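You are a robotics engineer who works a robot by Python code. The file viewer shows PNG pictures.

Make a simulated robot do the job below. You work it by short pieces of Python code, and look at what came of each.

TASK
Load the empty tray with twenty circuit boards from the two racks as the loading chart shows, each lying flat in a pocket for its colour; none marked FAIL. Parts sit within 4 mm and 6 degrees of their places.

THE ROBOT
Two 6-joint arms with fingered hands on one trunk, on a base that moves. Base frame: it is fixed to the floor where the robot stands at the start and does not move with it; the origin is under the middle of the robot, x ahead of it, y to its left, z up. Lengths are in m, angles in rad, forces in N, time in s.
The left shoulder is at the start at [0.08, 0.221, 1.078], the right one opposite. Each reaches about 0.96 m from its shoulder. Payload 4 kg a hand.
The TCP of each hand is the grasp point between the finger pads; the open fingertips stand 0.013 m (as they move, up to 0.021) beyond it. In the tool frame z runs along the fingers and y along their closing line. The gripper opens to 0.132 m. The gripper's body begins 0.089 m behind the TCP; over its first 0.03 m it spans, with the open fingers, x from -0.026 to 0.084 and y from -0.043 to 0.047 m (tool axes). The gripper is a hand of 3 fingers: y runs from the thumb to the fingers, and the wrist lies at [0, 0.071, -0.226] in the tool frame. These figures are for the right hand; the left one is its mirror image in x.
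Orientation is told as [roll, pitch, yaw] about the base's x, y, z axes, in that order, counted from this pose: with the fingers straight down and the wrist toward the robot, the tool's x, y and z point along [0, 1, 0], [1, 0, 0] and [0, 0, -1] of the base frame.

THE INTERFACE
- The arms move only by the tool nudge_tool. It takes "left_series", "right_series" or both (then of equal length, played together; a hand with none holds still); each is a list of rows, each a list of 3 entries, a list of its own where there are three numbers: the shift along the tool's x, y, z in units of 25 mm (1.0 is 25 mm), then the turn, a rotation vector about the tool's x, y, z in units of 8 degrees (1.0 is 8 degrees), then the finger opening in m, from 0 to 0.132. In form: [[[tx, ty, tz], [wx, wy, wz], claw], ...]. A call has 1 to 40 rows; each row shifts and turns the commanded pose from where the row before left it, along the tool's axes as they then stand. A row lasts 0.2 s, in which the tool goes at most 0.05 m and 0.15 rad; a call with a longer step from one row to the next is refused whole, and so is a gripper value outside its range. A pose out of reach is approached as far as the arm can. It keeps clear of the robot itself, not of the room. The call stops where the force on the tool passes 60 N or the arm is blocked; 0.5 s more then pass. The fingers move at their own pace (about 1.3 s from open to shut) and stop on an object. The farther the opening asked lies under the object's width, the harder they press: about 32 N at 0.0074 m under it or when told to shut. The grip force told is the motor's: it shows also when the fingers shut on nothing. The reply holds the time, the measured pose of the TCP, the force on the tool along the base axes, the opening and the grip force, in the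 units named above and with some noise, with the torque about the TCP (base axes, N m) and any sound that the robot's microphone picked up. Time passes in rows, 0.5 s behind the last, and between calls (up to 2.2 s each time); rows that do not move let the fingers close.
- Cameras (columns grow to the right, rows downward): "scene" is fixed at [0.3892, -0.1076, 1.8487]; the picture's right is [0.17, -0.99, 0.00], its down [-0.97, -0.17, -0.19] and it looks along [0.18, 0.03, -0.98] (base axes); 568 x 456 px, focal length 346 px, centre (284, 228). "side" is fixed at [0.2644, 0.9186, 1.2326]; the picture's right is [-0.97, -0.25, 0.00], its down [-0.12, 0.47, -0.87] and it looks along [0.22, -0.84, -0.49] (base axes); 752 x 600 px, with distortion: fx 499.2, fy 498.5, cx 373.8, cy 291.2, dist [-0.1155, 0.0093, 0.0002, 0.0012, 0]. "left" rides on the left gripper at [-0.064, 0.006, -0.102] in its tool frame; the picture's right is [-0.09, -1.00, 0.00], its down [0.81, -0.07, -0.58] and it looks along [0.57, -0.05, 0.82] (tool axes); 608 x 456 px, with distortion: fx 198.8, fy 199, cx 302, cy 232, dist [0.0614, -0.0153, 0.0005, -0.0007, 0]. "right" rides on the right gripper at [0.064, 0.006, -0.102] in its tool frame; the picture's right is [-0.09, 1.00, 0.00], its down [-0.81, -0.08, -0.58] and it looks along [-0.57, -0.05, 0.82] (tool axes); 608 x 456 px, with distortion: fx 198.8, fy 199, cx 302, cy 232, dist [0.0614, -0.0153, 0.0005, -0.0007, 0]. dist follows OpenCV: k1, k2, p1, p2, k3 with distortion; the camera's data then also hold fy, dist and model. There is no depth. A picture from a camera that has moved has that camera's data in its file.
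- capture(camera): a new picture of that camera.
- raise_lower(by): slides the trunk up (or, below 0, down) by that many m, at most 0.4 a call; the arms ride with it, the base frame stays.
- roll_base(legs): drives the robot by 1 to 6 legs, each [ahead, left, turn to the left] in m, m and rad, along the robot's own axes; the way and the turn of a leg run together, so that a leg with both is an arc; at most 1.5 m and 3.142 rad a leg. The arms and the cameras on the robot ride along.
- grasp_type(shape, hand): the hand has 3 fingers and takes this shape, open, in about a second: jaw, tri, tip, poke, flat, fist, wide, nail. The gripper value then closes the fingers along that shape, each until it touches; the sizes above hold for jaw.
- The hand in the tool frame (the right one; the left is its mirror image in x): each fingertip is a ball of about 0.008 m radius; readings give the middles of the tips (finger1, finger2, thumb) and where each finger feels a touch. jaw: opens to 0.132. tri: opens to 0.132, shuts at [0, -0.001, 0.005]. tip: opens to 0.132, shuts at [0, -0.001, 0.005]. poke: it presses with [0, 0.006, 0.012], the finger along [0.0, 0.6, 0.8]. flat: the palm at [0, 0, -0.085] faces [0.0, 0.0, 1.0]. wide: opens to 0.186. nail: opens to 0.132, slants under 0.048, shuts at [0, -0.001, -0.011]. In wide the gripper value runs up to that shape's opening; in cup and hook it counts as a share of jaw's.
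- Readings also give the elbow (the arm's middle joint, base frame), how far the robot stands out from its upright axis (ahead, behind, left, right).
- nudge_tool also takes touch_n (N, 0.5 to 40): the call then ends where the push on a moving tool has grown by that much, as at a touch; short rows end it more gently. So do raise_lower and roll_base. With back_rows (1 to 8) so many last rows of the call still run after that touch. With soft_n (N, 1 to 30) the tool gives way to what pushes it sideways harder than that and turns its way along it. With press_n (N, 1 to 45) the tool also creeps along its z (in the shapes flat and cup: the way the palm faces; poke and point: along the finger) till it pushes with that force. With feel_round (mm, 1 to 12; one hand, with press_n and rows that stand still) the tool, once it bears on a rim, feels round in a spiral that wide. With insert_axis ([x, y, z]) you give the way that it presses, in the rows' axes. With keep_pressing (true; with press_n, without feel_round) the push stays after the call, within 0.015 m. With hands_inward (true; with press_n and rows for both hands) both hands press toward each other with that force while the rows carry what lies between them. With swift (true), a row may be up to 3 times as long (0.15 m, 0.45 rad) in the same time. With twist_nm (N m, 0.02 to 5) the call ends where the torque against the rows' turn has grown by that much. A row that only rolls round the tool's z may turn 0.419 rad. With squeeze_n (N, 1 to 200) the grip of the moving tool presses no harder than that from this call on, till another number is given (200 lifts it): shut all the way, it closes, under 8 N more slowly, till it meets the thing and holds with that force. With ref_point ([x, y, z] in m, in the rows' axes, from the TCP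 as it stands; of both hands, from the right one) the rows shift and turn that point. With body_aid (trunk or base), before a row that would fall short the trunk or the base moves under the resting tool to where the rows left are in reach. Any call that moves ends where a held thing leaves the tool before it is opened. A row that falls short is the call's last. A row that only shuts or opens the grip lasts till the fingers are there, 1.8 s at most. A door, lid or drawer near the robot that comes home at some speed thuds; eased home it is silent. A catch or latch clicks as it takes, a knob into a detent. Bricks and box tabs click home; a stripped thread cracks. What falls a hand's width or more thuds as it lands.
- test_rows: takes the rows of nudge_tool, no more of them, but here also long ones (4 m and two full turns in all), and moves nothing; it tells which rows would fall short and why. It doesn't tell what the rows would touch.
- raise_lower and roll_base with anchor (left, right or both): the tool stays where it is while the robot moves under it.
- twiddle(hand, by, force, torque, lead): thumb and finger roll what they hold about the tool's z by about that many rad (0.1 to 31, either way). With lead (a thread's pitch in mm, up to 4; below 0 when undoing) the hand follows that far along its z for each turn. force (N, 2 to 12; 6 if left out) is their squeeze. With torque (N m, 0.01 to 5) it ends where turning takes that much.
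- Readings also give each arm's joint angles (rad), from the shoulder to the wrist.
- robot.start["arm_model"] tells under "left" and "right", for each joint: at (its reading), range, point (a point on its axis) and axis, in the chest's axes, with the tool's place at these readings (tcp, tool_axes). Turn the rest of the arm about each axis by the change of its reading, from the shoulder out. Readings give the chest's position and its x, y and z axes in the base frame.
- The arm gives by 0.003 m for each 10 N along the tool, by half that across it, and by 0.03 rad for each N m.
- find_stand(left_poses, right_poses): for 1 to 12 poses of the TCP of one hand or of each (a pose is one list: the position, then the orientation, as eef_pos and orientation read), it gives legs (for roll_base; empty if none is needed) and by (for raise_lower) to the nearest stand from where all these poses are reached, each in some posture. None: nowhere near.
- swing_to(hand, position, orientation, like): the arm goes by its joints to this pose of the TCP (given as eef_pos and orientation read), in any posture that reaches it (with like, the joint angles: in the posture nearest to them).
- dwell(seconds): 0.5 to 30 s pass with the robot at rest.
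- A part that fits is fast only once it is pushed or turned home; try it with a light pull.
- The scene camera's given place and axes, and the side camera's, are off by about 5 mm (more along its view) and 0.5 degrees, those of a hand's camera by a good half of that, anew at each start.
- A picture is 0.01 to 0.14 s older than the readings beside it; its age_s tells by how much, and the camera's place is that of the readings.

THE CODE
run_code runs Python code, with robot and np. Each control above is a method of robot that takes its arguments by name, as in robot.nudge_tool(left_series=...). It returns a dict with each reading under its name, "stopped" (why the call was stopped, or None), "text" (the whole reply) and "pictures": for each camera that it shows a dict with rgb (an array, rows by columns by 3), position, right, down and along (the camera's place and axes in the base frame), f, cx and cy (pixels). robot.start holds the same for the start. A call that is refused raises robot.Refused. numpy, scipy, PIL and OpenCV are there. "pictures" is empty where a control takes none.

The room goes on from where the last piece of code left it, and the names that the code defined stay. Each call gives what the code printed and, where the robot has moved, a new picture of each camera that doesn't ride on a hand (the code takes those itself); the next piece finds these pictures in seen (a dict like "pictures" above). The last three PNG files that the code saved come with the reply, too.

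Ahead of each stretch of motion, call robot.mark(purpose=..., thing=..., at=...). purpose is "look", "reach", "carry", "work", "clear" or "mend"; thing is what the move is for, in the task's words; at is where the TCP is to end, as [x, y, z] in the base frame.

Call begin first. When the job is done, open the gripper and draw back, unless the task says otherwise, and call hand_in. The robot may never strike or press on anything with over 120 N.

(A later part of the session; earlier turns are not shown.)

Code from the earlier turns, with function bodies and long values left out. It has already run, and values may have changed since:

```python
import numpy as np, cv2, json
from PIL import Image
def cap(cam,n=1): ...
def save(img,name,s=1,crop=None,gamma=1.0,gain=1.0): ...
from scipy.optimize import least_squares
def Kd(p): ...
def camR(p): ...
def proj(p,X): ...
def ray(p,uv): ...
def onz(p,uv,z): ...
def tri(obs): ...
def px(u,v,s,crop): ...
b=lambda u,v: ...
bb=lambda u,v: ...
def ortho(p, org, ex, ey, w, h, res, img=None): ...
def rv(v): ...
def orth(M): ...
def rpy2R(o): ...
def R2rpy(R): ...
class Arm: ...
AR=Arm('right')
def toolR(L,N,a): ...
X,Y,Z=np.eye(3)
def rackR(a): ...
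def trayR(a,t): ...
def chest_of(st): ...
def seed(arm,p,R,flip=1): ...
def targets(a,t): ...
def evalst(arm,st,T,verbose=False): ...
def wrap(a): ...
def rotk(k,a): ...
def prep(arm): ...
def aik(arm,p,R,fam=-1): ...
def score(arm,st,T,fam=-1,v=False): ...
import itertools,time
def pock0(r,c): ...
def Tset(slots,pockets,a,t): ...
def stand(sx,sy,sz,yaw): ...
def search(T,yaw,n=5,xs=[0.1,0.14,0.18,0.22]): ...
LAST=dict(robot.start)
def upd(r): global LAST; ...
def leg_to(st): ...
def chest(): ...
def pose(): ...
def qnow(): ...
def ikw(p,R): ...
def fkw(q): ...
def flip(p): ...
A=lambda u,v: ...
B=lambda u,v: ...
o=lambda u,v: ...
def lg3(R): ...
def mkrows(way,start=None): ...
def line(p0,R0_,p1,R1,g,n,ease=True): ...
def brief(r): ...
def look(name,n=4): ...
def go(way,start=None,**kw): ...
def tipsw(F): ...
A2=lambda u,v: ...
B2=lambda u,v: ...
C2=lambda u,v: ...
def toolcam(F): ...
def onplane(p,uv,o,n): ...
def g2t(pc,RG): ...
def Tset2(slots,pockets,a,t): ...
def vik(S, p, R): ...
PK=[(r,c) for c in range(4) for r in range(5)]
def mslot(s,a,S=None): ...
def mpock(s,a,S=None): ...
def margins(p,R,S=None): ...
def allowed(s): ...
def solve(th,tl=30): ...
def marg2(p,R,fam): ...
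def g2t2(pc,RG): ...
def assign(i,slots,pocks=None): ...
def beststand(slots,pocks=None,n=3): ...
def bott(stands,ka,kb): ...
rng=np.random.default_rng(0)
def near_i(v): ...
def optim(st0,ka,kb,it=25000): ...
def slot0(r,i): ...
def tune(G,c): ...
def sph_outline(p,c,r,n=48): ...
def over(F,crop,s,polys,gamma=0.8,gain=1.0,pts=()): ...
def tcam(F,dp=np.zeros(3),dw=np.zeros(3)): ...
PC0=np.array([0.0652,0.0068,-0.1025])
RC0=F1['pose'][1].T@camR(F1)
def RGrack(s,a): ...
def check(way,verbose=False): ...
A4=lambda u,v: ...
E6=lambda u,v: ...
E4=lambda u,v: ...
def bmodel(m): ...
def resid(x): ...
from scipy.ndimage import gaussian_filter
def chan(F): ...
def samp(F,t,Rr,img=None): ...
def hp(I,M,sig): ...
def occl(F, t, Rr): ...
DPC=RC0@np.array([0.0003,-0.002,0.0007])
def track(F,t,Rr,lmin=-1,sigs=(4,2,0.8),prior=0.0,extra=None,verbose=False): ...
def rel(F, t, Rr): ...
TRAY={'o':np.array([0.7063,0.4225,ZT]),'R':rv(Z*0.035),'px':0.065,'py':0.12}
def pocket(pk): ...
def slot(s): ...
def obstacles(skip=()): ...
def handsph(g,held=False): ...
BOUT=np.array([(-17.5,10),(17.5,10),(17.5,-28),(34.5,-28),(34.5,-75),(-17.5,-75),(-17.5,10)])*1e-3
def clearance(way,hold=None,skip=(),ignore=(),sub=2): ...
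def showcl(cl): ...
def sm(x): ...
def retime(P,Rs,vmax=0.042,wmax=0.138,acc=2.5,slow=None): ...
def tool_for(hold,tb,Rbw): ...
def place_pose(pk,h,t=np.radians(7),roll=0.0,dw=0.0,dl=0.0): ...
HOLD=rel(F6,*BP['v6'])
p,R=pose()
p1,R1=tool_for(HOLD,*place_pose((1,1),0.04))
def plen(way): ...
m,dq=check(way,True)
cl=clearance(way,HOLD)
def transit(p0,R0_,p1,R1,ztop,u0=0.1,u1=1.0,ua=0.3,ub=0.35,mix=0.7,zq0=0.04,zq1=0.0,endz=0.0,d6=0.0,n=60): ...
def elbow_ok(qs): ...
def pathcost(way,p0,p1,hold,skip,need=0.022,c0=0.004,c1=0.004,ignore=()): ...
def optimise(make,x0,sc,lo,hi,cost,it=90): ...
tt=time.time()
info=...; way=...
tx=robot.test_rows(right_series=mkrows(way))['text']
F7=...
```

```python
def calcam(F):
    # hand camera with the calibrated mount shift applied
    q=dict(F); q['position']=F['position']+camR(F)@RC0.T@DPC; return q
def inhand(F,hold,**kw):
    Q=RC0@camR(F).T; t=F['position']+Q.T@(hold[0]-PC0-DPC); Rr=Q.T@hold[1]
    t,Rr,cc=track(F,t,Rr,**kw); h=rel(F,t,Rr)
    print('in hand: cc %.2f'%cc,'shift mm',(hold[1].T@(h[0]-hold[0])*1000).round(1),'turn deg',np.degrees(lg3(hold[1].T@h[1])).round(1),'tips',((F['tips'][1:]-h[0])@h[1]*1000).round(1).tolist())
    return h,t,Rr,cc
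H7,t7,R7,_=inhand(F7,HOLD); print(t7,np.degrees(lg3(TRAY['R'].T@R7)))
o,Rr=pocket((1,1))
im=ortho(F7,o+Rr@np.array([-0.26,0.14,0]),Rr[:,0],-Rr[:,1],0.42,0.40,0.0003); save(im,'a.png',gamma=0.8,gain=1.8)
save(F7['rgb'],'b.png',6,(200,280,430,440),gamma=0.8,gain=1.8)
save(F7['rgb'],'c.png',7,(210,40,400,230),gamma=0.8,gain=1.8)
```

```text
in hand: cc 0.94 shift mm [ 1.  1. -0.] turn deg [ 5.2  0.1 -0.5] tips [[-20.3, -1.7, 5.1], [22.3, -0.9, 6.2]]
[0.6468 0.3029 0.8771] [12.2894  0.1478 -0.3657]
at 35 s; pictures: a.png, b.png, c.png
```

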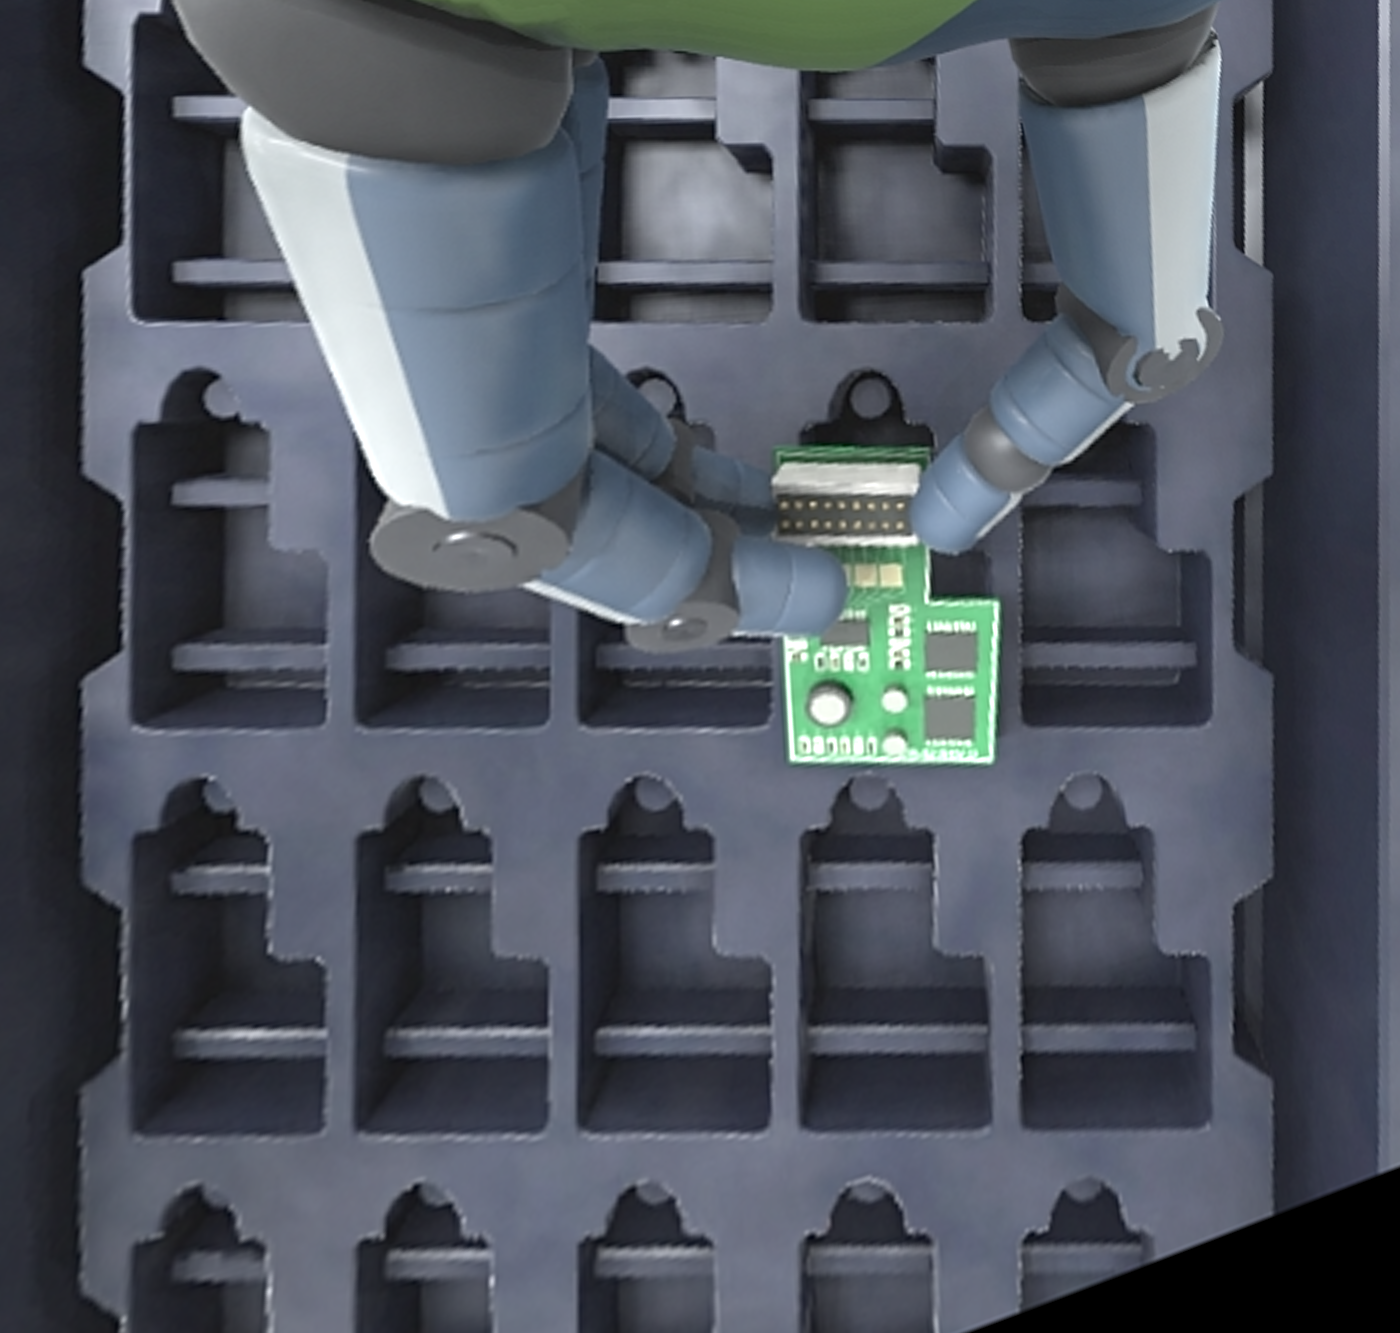

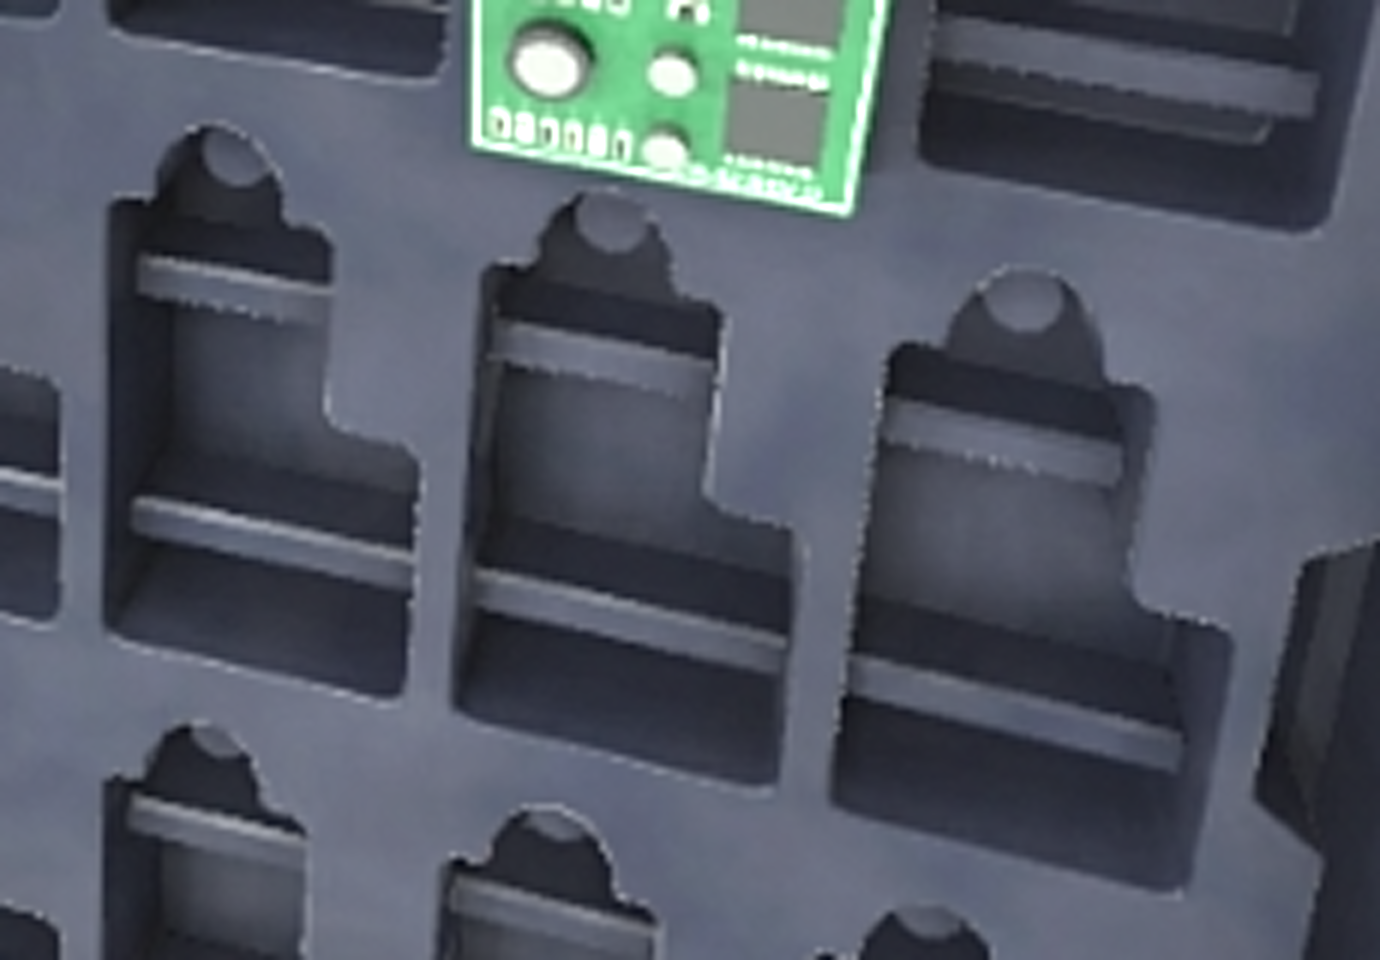

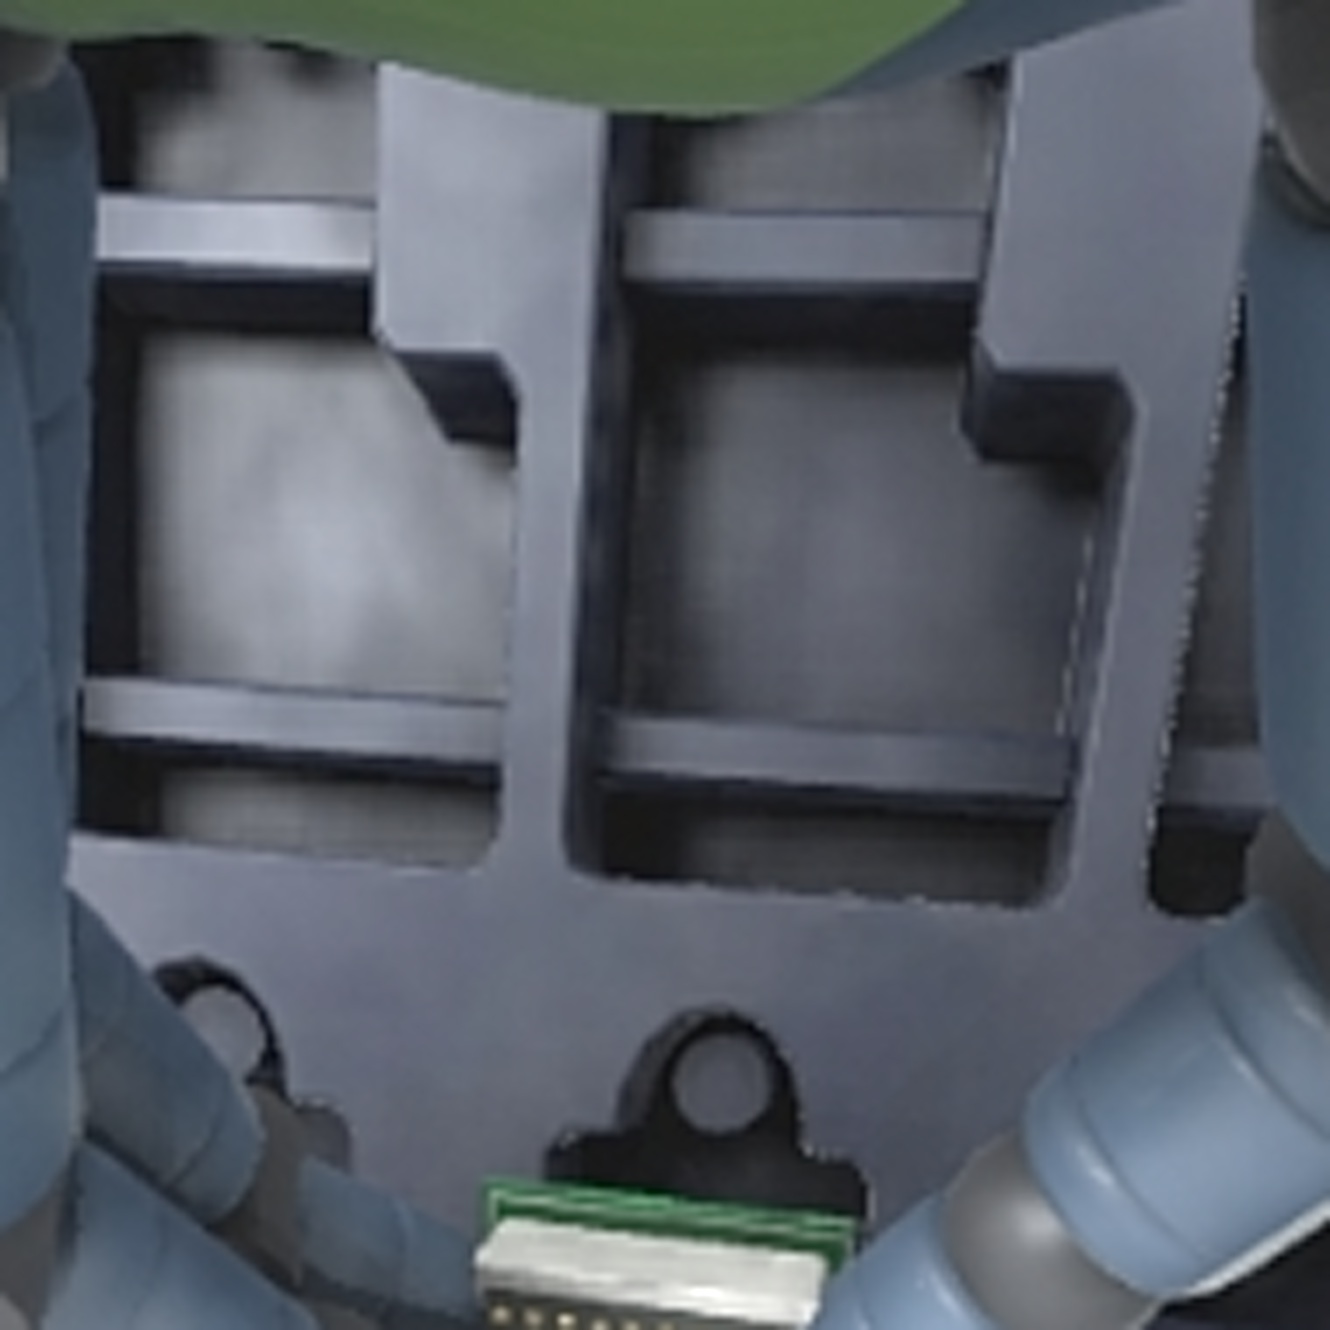

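```python
from scipy.ndimage import map_coordinates
SHP=np.array([65,120,19.75,19.75,36.75,12.5,77.5,25.7])  # px,py,near,narrow far,wide far,top,bottom,key
def edges(shp,pks):
    px_,py_,wn,w1,w2,lt,lb,lk=shp; P=[];Nn=[]
    seg=[((-wn,8),(-wn,-73),(1,0),14),((-15,-lb),(32,-lb),(0,1),12),((w2,-31),(w2,-73),(-1,0),8),((w1,7),(w1,-21),(-1,0),6),((24,-lk),(32,-lk),(0,-1),3),((-16,lt),(-14,lt),(0,-1),1),((15,lt),(16,lt),(0,-1),1)]
    for a,b,n,k in seg:
        for f in (np.arange(k)+.5)/k: P.append(np.array(a)+(np.array(b)-np.array(a))*f); Nn.append(n)
    P=np.array(P);Nn=np.array(Nn,float); off=np.array([[-px_*r,-py_*c] for r,c in pks])
    PP=(P[None]+off[:,None]).reshape(-1,2)*1e-3
    return np.c_[PP,np.zeros(len(PP))],np.c_[np.tile(Nn,(len(pks),1)),np.zeros(len(PP))]
def handmask(F,held=None):
    m=np.zeros((456,608),np.uint8); Tc=tcam(F,DPC); g=LAST['right_finger_gap']
    for s in handsph(g,held is not None)[:36]:
        cv2.fillPoly(m,[sph_outline(Tc,s[:3],s[3]+0.003,20).round().astype(np.int32)],1)
    m[:60,60:530]=1; m[:6]=1; m[-6:]=1; m[:,:6]=1; m[:,-6:]=1
    if held is not None:
        t,Rr=held; b=np.c_[BOUT,np.zeros(len(BOUT))]; cv2.fillPoly(m,[proj(F,b@Rr.T+t).round().astype(np.int32)],1)
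    return cv2.dilate(m,np.ones((7,7),np.uint8))
def fittray(F,o,Rr,held=None,shape=False,rngs=(9,5,3,2),prior=0.3,verbose=True,maxd=0.30):
    global SHP
    mask=handmask(F,held); rgb=F['rgb']; G=np.log(gaussian_filter(rgb.mean(2),0.7)+8); sat=gaussian_filter(rgb.max(2)-rgb.min(2),0.7)/(gaussian_filter(rgb.max(2),0.7)+10); shp=SHP.copy(); o=np.array(o); R00=Rr
    for rg in rngs:
        P,Nn=edges(shp,PK); Xw=P@Rr.T+o; uv=proj(F,Xw); n=proj(F,Xw+Nn@Rr.T*1e-3)-uv
        tg=proj(F,Xw+np.cross(Z,Nn)@Rr.T*1e-3)-uv; tg/=np.linalg.norm(tg,axis=1,keepdims=True); n-=tg*(n*tg).sum(1,keepdims=True); n/=np.linalg.norm(n,axis=1,keepdims=True)
        dep=(Xw-F['position'])@F['along']
        okk=(dep>0.05)&(np.linalg.norm(Xw-F['position'],axis=1)<maxd)&(uv[:,0]>8)&(uv[:,0]<600)&(uv[:,1]>8)&(uv[:,1]<448); idx=np.nonzero(okk)[0]
        idx=idx[mask[uv[idx,1].round().astype(int),uv[idx,0].round().astype(int)]==0]
        ts=np.arange(-rg-1,rg+1.01,0.25); prof=0
        for k in (-1.5,0,1.5):
            S_=uv[idx,None]+n[idx,None]*ts[None,:,None]+k*tg[idx,None]; prof=prof+map_coordinates(G,[S_[...,1],S_[...,0]],order=1)/3
        gr=prof[:,:-8]-prof[:,8:]; tt=ts[4:-4]; j=(gr*np.exp(-0.5*(tt/(1.2*rg))**2)).argmax(1); val=gr[np.arange(len(j)),j]; jj=np.clip(j,1,len(tt)-2); ar=np.arange(len(j))
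        den=gr[ar,jj-1]-2*gr[ar,jj]+gr[ar,jj+1]; d=tt[jj]+0.25*np.clip(0.5*(gr[ar,jj-1]-gr[ar,jj+1])/np.where(abs(den)<1e-9,-1e-9,den),-1,1)
        tgt=uv[idx]+n[idx]*d[:,None]; so=tgt-2*n[idx]; si=tgt+2*n[idx]
        good=(val>0.08)&(j==jj)&(map_coordinates(sat,so.T[::-1],order=1)<0.3)&(map_coordinates(sat,si.T[::-1],order=1)<0.38)
        idx=idx[good];tgt=tgt[good];nn=n[idx]; o0,R0_,s0=o,Rr,shp
        ctr=(Xw[idx]).mean(0)
        def unp(x):
            Q=rv(x[3:6]*1e-2); s=s0.copy()
            if shape: s[[0,4,5,6,7]]+=x[6:11]; s[2:4]+=x[11]
            return ctr+Q@(o0-ctr)+x[:3]*1e-3,Q@R0_,s
        def f(x):
            oo,Q,s=unp(x); Pp=edges(s,PK)[0] if shape else P
            e=((proj(F,Pp[idx]@Q.T+oo)-tgt)*nn).sum(1); pr=prior*lg3(Q@R00.T)*100
            if shape: pr=np.r_[pr,3*(s[5]-s[6]+65)]
            return np.r_[e,pr]
        so=least_squares(f,np.zeros(12 if shape else 6),loss='cauchy',f_scale=max(0.4,rg/6)); o,Rr,shp=unp(so.x)
    e=so.fun[:len(idx)]; q=np.mean(abs(e)<0.6)
    if verbose: print('tray fit: n',len(idx),'inl %.2f'%q,'med %.2f'%np.median(abs(e)),'o',o,'rot deg',np.degrees(lg3(Rr)).round(2),shp.round(2) if shape else '')
    if shape: SHP=shp
    return o,Rr,(len(idx),q,tgt)
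o,Rr,inf=fittray(F7,TRAY['o']+np.array([0.001,0.0,0.003]),TRAY['R'],(t7,R7),shape=True)
def pout(shp):
    _,_,wn,w1,w2,lt,lb,lk=shp; return np.array([(-wn,lt,0),(w1,lt,0),(w1,-lk,0),(w2,-lk,0),(w2,-lb,0),(-wn,-lb,0),(-wn,lt,0)])*1e-3
def dens(P,k=6): return np.vstack([a+(b-a)*np.linspace(0,1,k)[:,None] for a,b in zip(P[:-1],P[1:])])
def trayover(F,o,Rr,crop=(60,40,540,456),s=3,extra=(),pts=()):
    pl=[]
    for r_,c_ in PK:
        Xw=dens(pout(SHP)+np.array([-SHP[0]*r_,-SHP[1]*c_,0])*1e-3)@Rr.T+o
        if ((Xw-F['position'])@F['along']).min()>0.04 and np.abs(proj(F,Xw)).max()<1500: pl.append((proj(F,Xw),(255,80,0)))
    return over(F,np.array(crop),s,pl+list(extra),0.8,1.6,pts)
Image.fromarray(trayover(F7,o,Rr,pts=[(inf[2],(0,255,0))])).save('a.png'); O7,RT7=o,Rr
```

```text
tray fit: n 316 inl 0.93 med 0.13 o [0.7075 0.4231 0.8376] rot deg [0.01 0.25 1.93] [ 65.63 120.    19.88  19.88  36.79  12.23  77.23  25.48]
at 35 s; pictures: a.png
```

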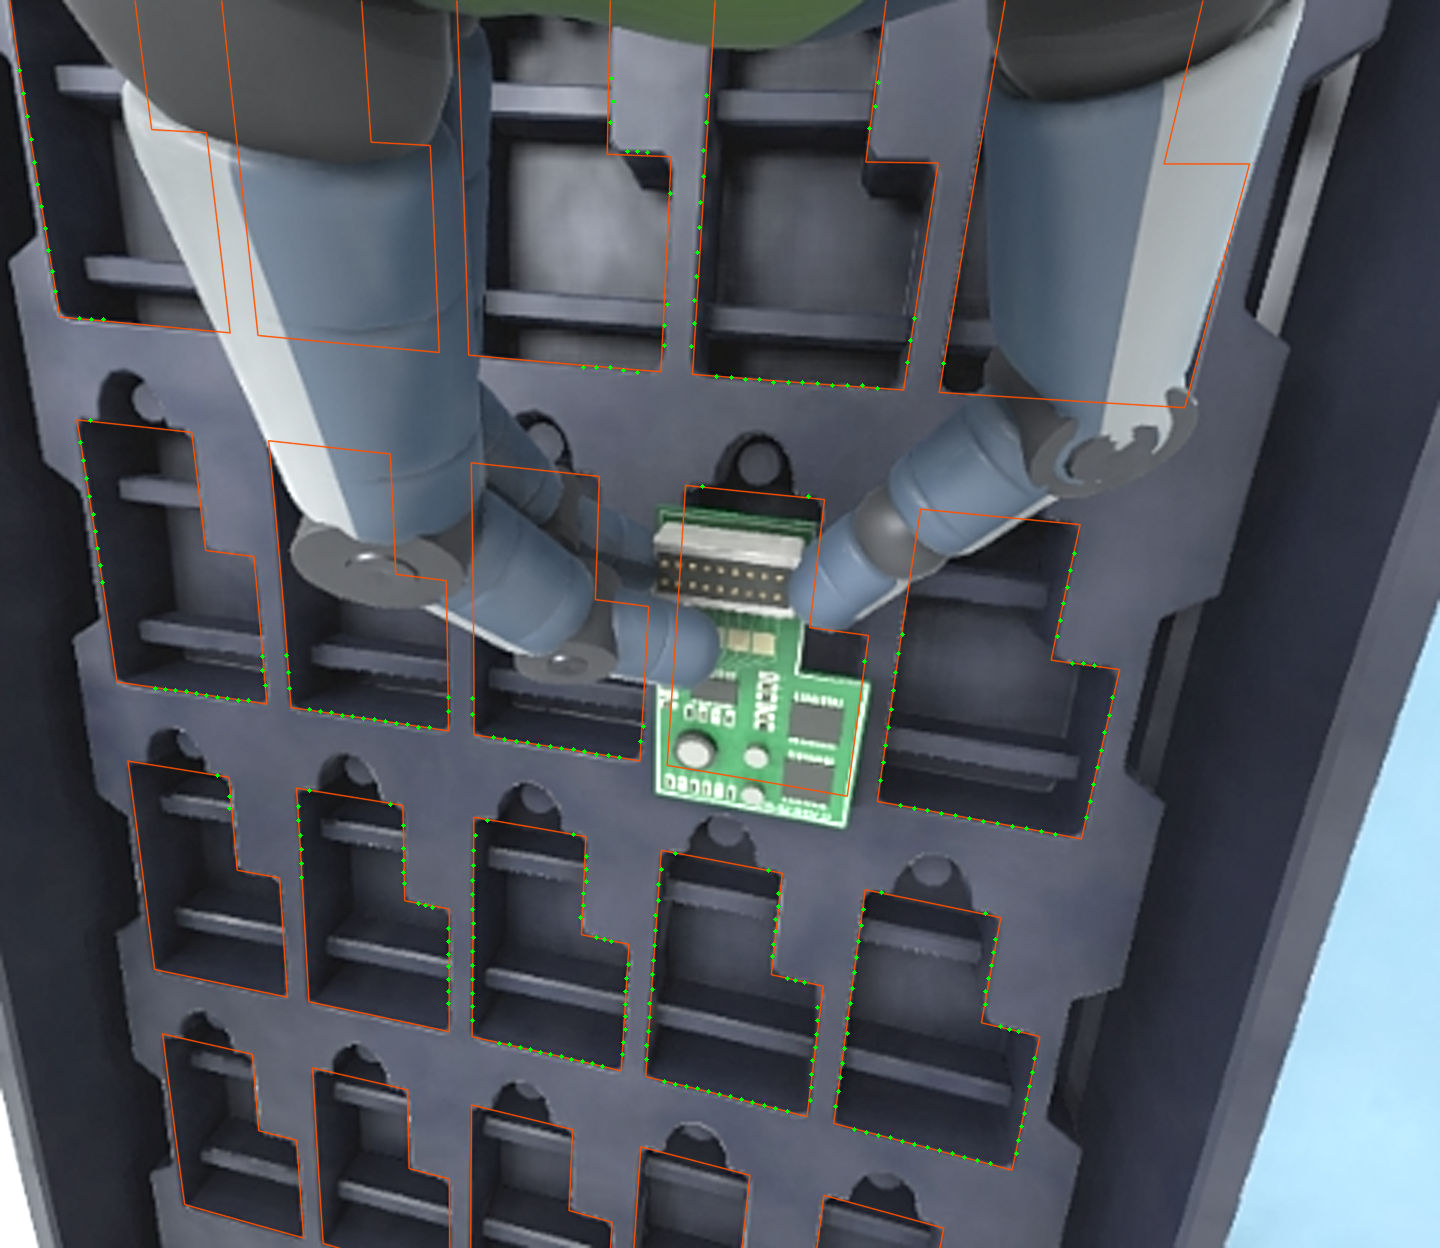

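```python
def pk_in(o,Rr,pk): return o+Rr@np.array([-SHP[0]*pk[0],-SHP[1]*pk[1],0])*1e-3
def report(t,Rb_,o,Rr,pk):
    op=pk_in(o,Rr,pk); d=Rr.T@(t-op)*1000; Q=Rr.T@Rb_; c=(np.c_[BOUT,np.full(len(BOUT),-0.0016)][:6]@Q.T)*1000+d
    print('board vs pocket: origin mm',d.round(1),'tilt/roll/yaw deg',np.degrees(lg3(Q)).round(1),'corners',c.round(1).tolist()); return d,Q
d,Q=report(t7,R7,O7,RT7,(1,1))
TRAY.update(o=O7.copy(),R=rv(Z*lg3(RT7)[2]),px=SHP[0]*1e-3)
def relmove(t,Rb_,t2,Rb2):
    p,R=pose(); dR=Rb2@Rb_.T; return t2+dR@(p-t),dR@R
t2=pk_in(O7,RT7,(1,1))+RT7@np.array([0,-0.0008,0.0032]); Rb2=RT7@rv(X*np.radians(11.5))
p,R=pose(); p2,R2=relmove(t7,R7,t2,Rb2); w=lg3(R.T@R2); way=[]
for s_,sz in zip([0.5,0.9,1,1,1,1],[0.15,0.42,0.66,0.84,0.95,1]):
    pp=p+(p2-p)*s_; pp[2]=p[2]+(p2[2]-p[2])*sz; way.append((pp,R@rv(w*s_),0.021))
check(way,True)
r=go(way,touch_n=3)
F8=look('v8',6); H8,t8,R8,_=inhand(F8,H7); o,Rr,inf=fittray(F8,O7,RT7,(t8,R8)); report(t8,R8,o,Rr,(1,1))
Image.fromarray(trayover(F8,o,Rr,(200,160,420,400),5)).save('a.png')
```

```text
board vs pocket: origin mm [ 0.8  2.  39.2] tilt/roll/yaw deg [12.3 -0.1 -0.3] corners [[-16.7, 12.2, 39.7], [18.3, 12.0, 39.8], [18.2, -25.1, 31.7], [35.2, -25.2, 31.7], [35.0, -71.1, 21.7], [-17.0, -70.9, 21.7]]
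n 6 margins [1.35 1.21 0.33 1.98 0.56 0.2 ] q5max -1.34 dq 0.06 elbow z 1.115 x 0.367
t 36.6 stop None pos [0.6482, 0.2976, 0.8555] ori [0.82, -0.226, -2.963] F [-0.6, 0.0, 1.0] gap 0.0228 grip 8.3
  tips [[0.0124, 0.0122, 0.0029], [-0.012, 0.0215, 0.0067], [-0.0007, -0.0191, 0.0036]] q [-0.524, 0.902, 0.0, 0.501, -0.873, -1.389, -2.724]
  ! right_touch: [-, [-0.0096, 0.0169, 0.005], [-0.0012, -0.0133, 0.0054]]
  ! right joints allow a turn about the tool's z of: [0.175, -0.175]
  err mm [-1.3 -1.7  1. ] rot [ 0.0027 -0.0006 -0.0043]
in hand: cc 0.94 shift mm [-0.  -1.  -0.6] turn deg [-4.6 -0.1 -0. ] tips [[-20.3, -1.1, 5.7], [22.0, -0.0, 6.5]]
tray fit: n 384 inl 0.91 med 0.20 o [0.7069 0.4225 0.8371] rot deg [0.02 0.27 1.87] 
board vs pocket: origin mm [-1.1 -2.1  3.2] tilt/roll/yaw deg [ 7.1 -0.4 -0.4] corners [[-18.6, 8.1, 2.7], [16.4, 7.9, 2.9], [16.2, -29.8, -1.8], [33.2, -29.9, -1.7], [32.9, -76.5, -7.5], [-19.1, -76.2, -7.8]]
at 37 s; pictures: scene, side, a.png
```

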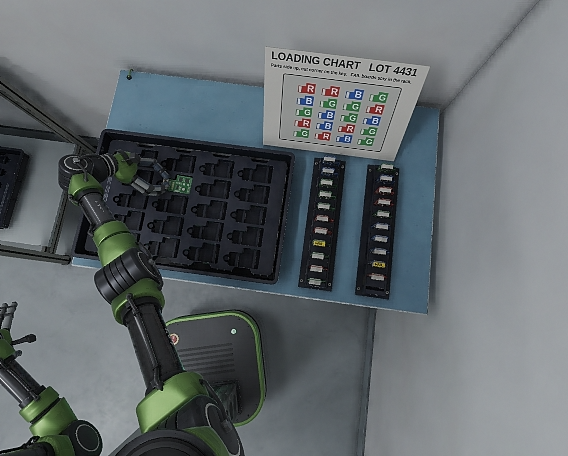

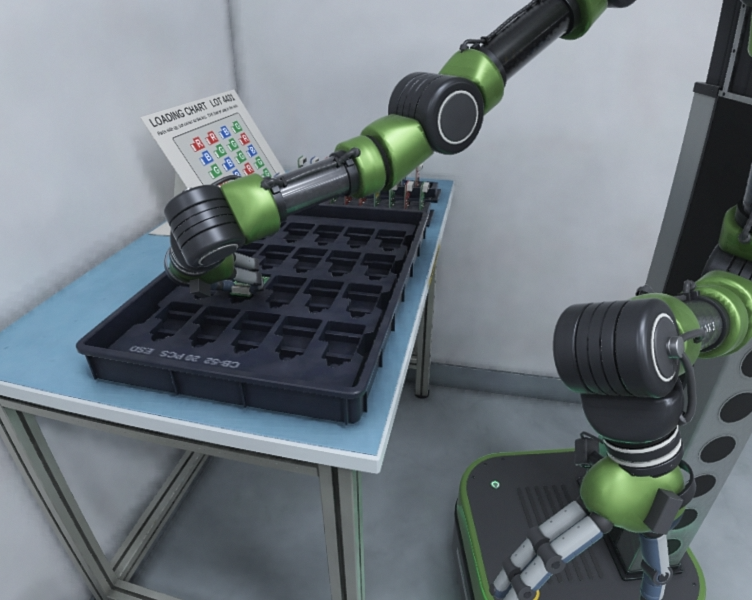

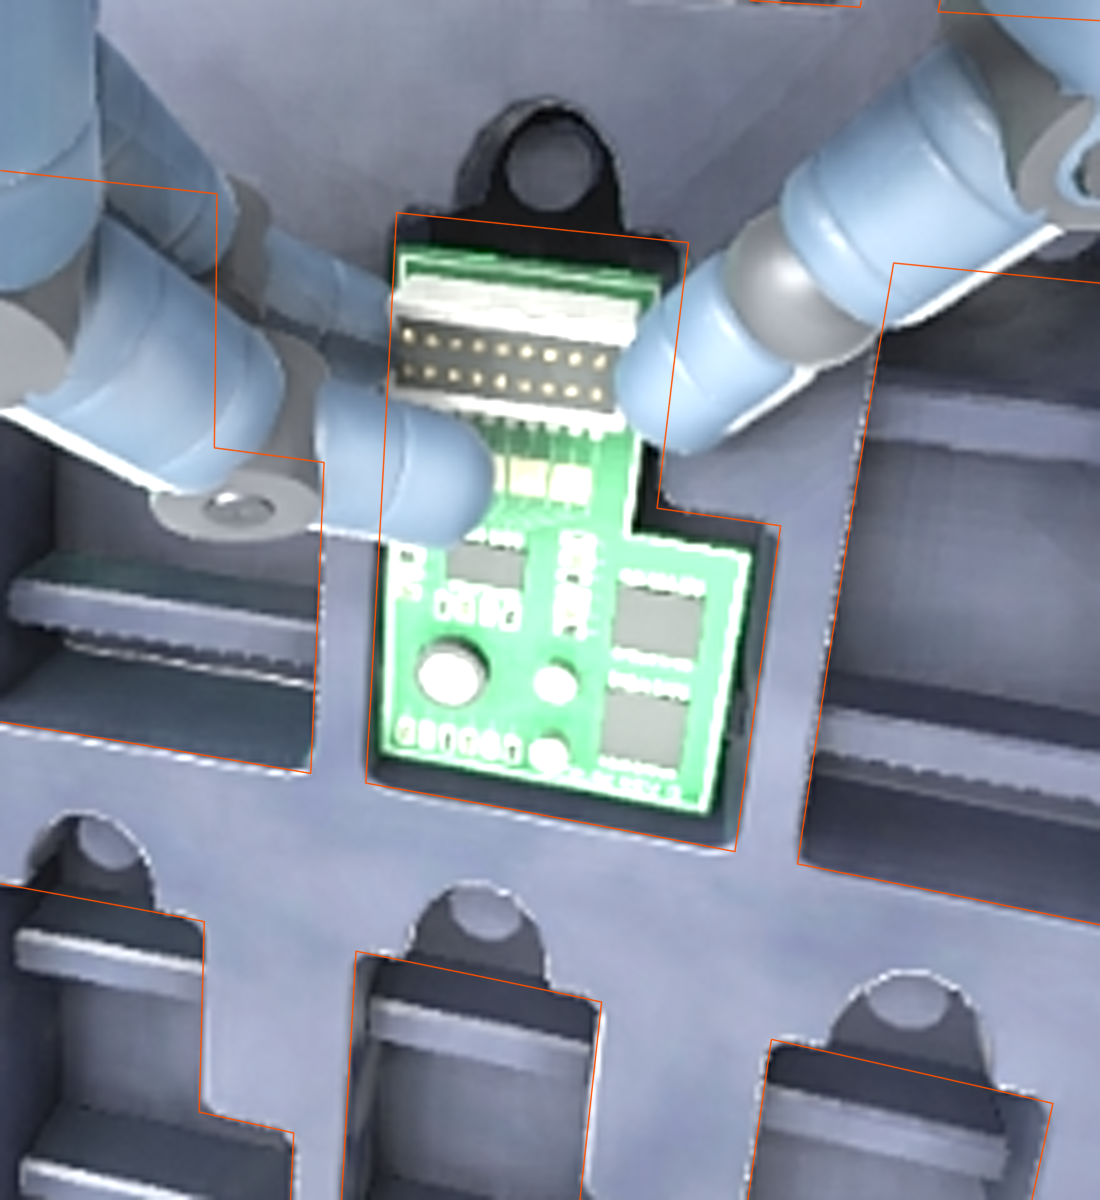

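```python
O8,RT8=o,Rr
p,R=pose(); d=RT8@np.array([0.0012,0.0016,-0.0012])
r=go([(p+d*0.6,R,0.021),(p+d,R,0.021),(p+d,R,0.021)],touch_n=3)
F9=look('v9',6); H9,t9,R9,_=inhand(F9,H8); o,Rr,inf=fittray(F9,O8,RT8,(t9,R9)); report(t9,R9,o,Rr,(1,1))
Image.fromarray(trayover(F9,o,Rr,(200,160,420,400),5)).save('a.png')
```

```text
t 37.8 stop stopped in row 3 (right hand): the force on the tool changed by as much as was asked; the commanded pose now lies on the row's line, as far along as the tool got pos [0.6495, 0.2993, 0.8539] ori [0.82, -0.226, -2.963] F [-0.5, 0.6, 0.8] gap 0.0219 grip 7.7
  tips [[0.0124, 0.0122, 0.0029], [-0.0122, 0.0233, 0.0063], [-0.0007, -0.0191, 0.0036]] q [-0.524, 0.913, 0.0, 0.478, -0.874, -1.382, -2.716]
  ! right_touch: [-, [-0.0096, 0.0173, 0.0059], [-0.0008, -0.0139, 0.0065]]
  ! right joints allow a turn about the tool's z of: [0.0, -0.175]
  ! stopped in row 3 (right hand): the force on the tool changed by as much as was asked; the commanded pose now lies on the row's line, as far along as the tool got
  err mm [ 0.2  0.1 -0.4] rot [0. 0. 0.]
in hand: cc 0.94 shift mm [-0.5 -0.4 -0.1] turn deg [-0.3  0.   0.2] tips [[-21.6, -0.5, 6.3], [22.4, 0.2, 6.7]]
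tray fit: n 385 inl 0.90 med 0.19 o [0.7077 0.4228 0.8383] rot deg [-0.07  0.25  1.86] 
board vs pocket: origin mm [-0.6 -1.3  2.9] tilt/roll/yaw deg [ 6.8 -0.4 -0.1] corners [[-18.1, 8.8, 2.4], [16.9, 8.7, 2.6], [16.9, -29.0, -1.9], [33.9, -29.0, -1.8], [33.8, -75.7, -7.4], [-18.2, -75.6, -7.7]]
at 38 s; pictures: scene, side, a.png
```

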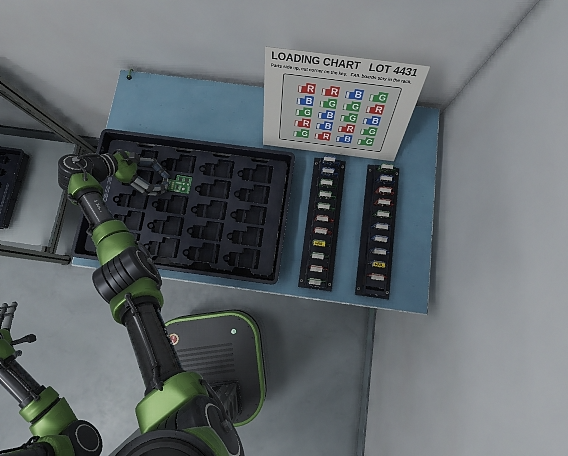

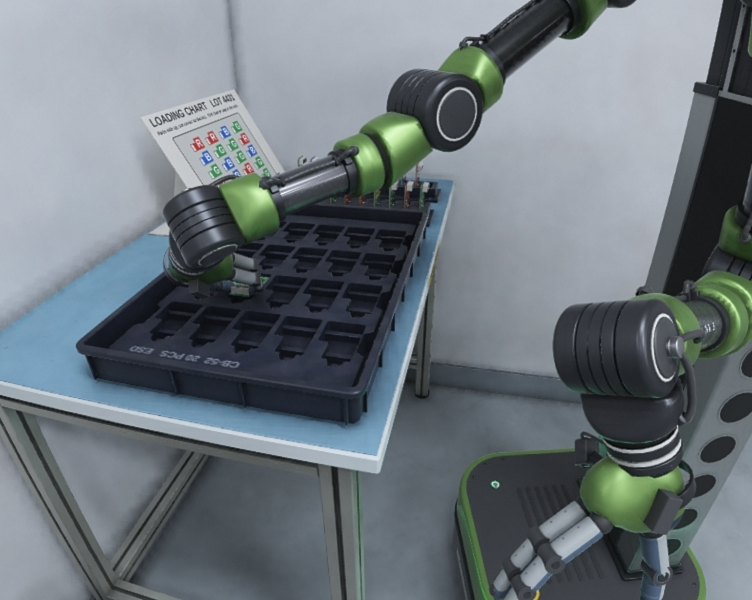

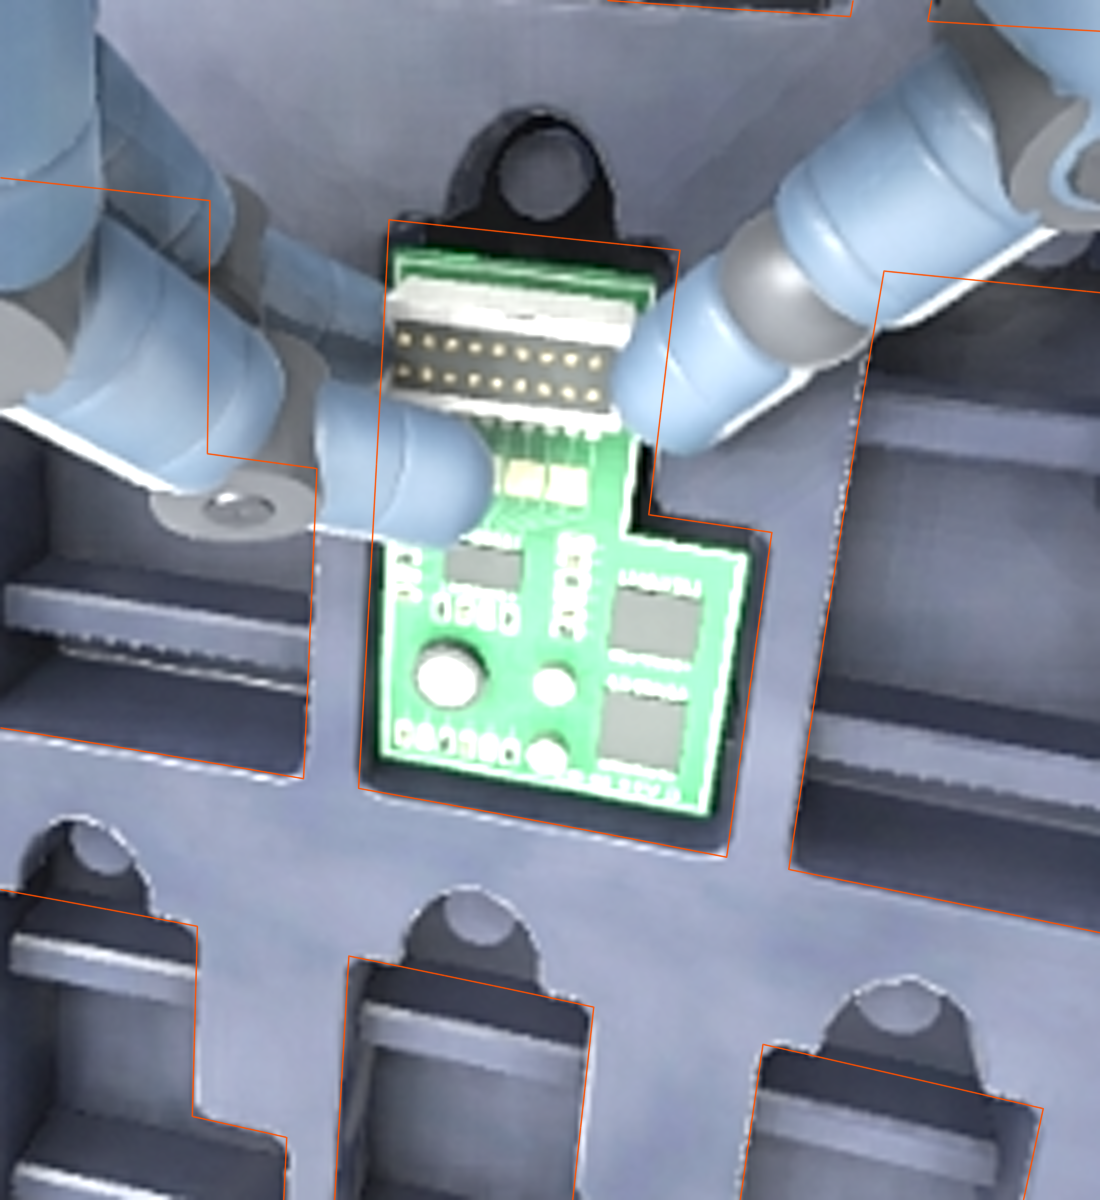

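```python
O9,RT9=o,Rr
robot.mark(purpose='clear',thing='green circuit board, let go in its pocket',at=[0.65,0.30,0.86])
p,R=pose()
r=go([(p+0.0004*Z,R,0.028),(p+0.001*Z,R,0.034),(p+0.003*Z,R,0.042),(p+0.008*Z,R,0.046)])
F10=look('v10',6); o,Rr,inf=fittray(F10,O9,RT9,(pk_in(O9,RT9,(1,1))-0.006*Z,RT9))
t,Rb_,cc=track(F10,pk_in(o,Rr,(1,1))-0.006*Z,Rr); print(cc); report(t,Rb_,o,Rr,(1,1))
Image.fromarray(trayover(F10,o,Rr,(200,160,420,400),5)).save('a.png')
```

```text
t 39.9 stop None pos [0.6498, 0.298, 0.8619] ori [0.816, -0.225, -2.963] F [-0.1, -0.8, -0.4] gap 0.0478 grip 0.0
  tips [[0.012, 0.0308, 0.0052], [-0.0114, 0.0307, 0.0052], [-0.0004, -0.0336, 0.0033]] q [-0.524, 0.887, 0.0, 0.555, -0.867, -1.412, -2.754]
  ! right joints allow a turn about the tool's z of: [0.175, -0.175]
  err mm [ 0.3 -1.3  0. ] rot [ 0.004  -0.0003 -0.0009]
tray fit: n 379 inl 0.91 med 0.18 o [0.7067 0.4235 0.8388] rot deg [0.01 0.08 1.84] 
0.93736629311175
board vs pocket: origin mm [-1.5 -1.4 -5. ] tilt/roll/yaw deg [ 0.1 -0.1  1.7] corners [[-19.3, 8.1, -6.6], [15.7, 9.2, -6.5], [16.8, -28.8, -6.6], [33.8, -28.3, -6.6], [35.1, -75.3, -6.7], [-16.9, -76.8, -6.8]]
at 40 s; pictures: scene, side, a.png
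```

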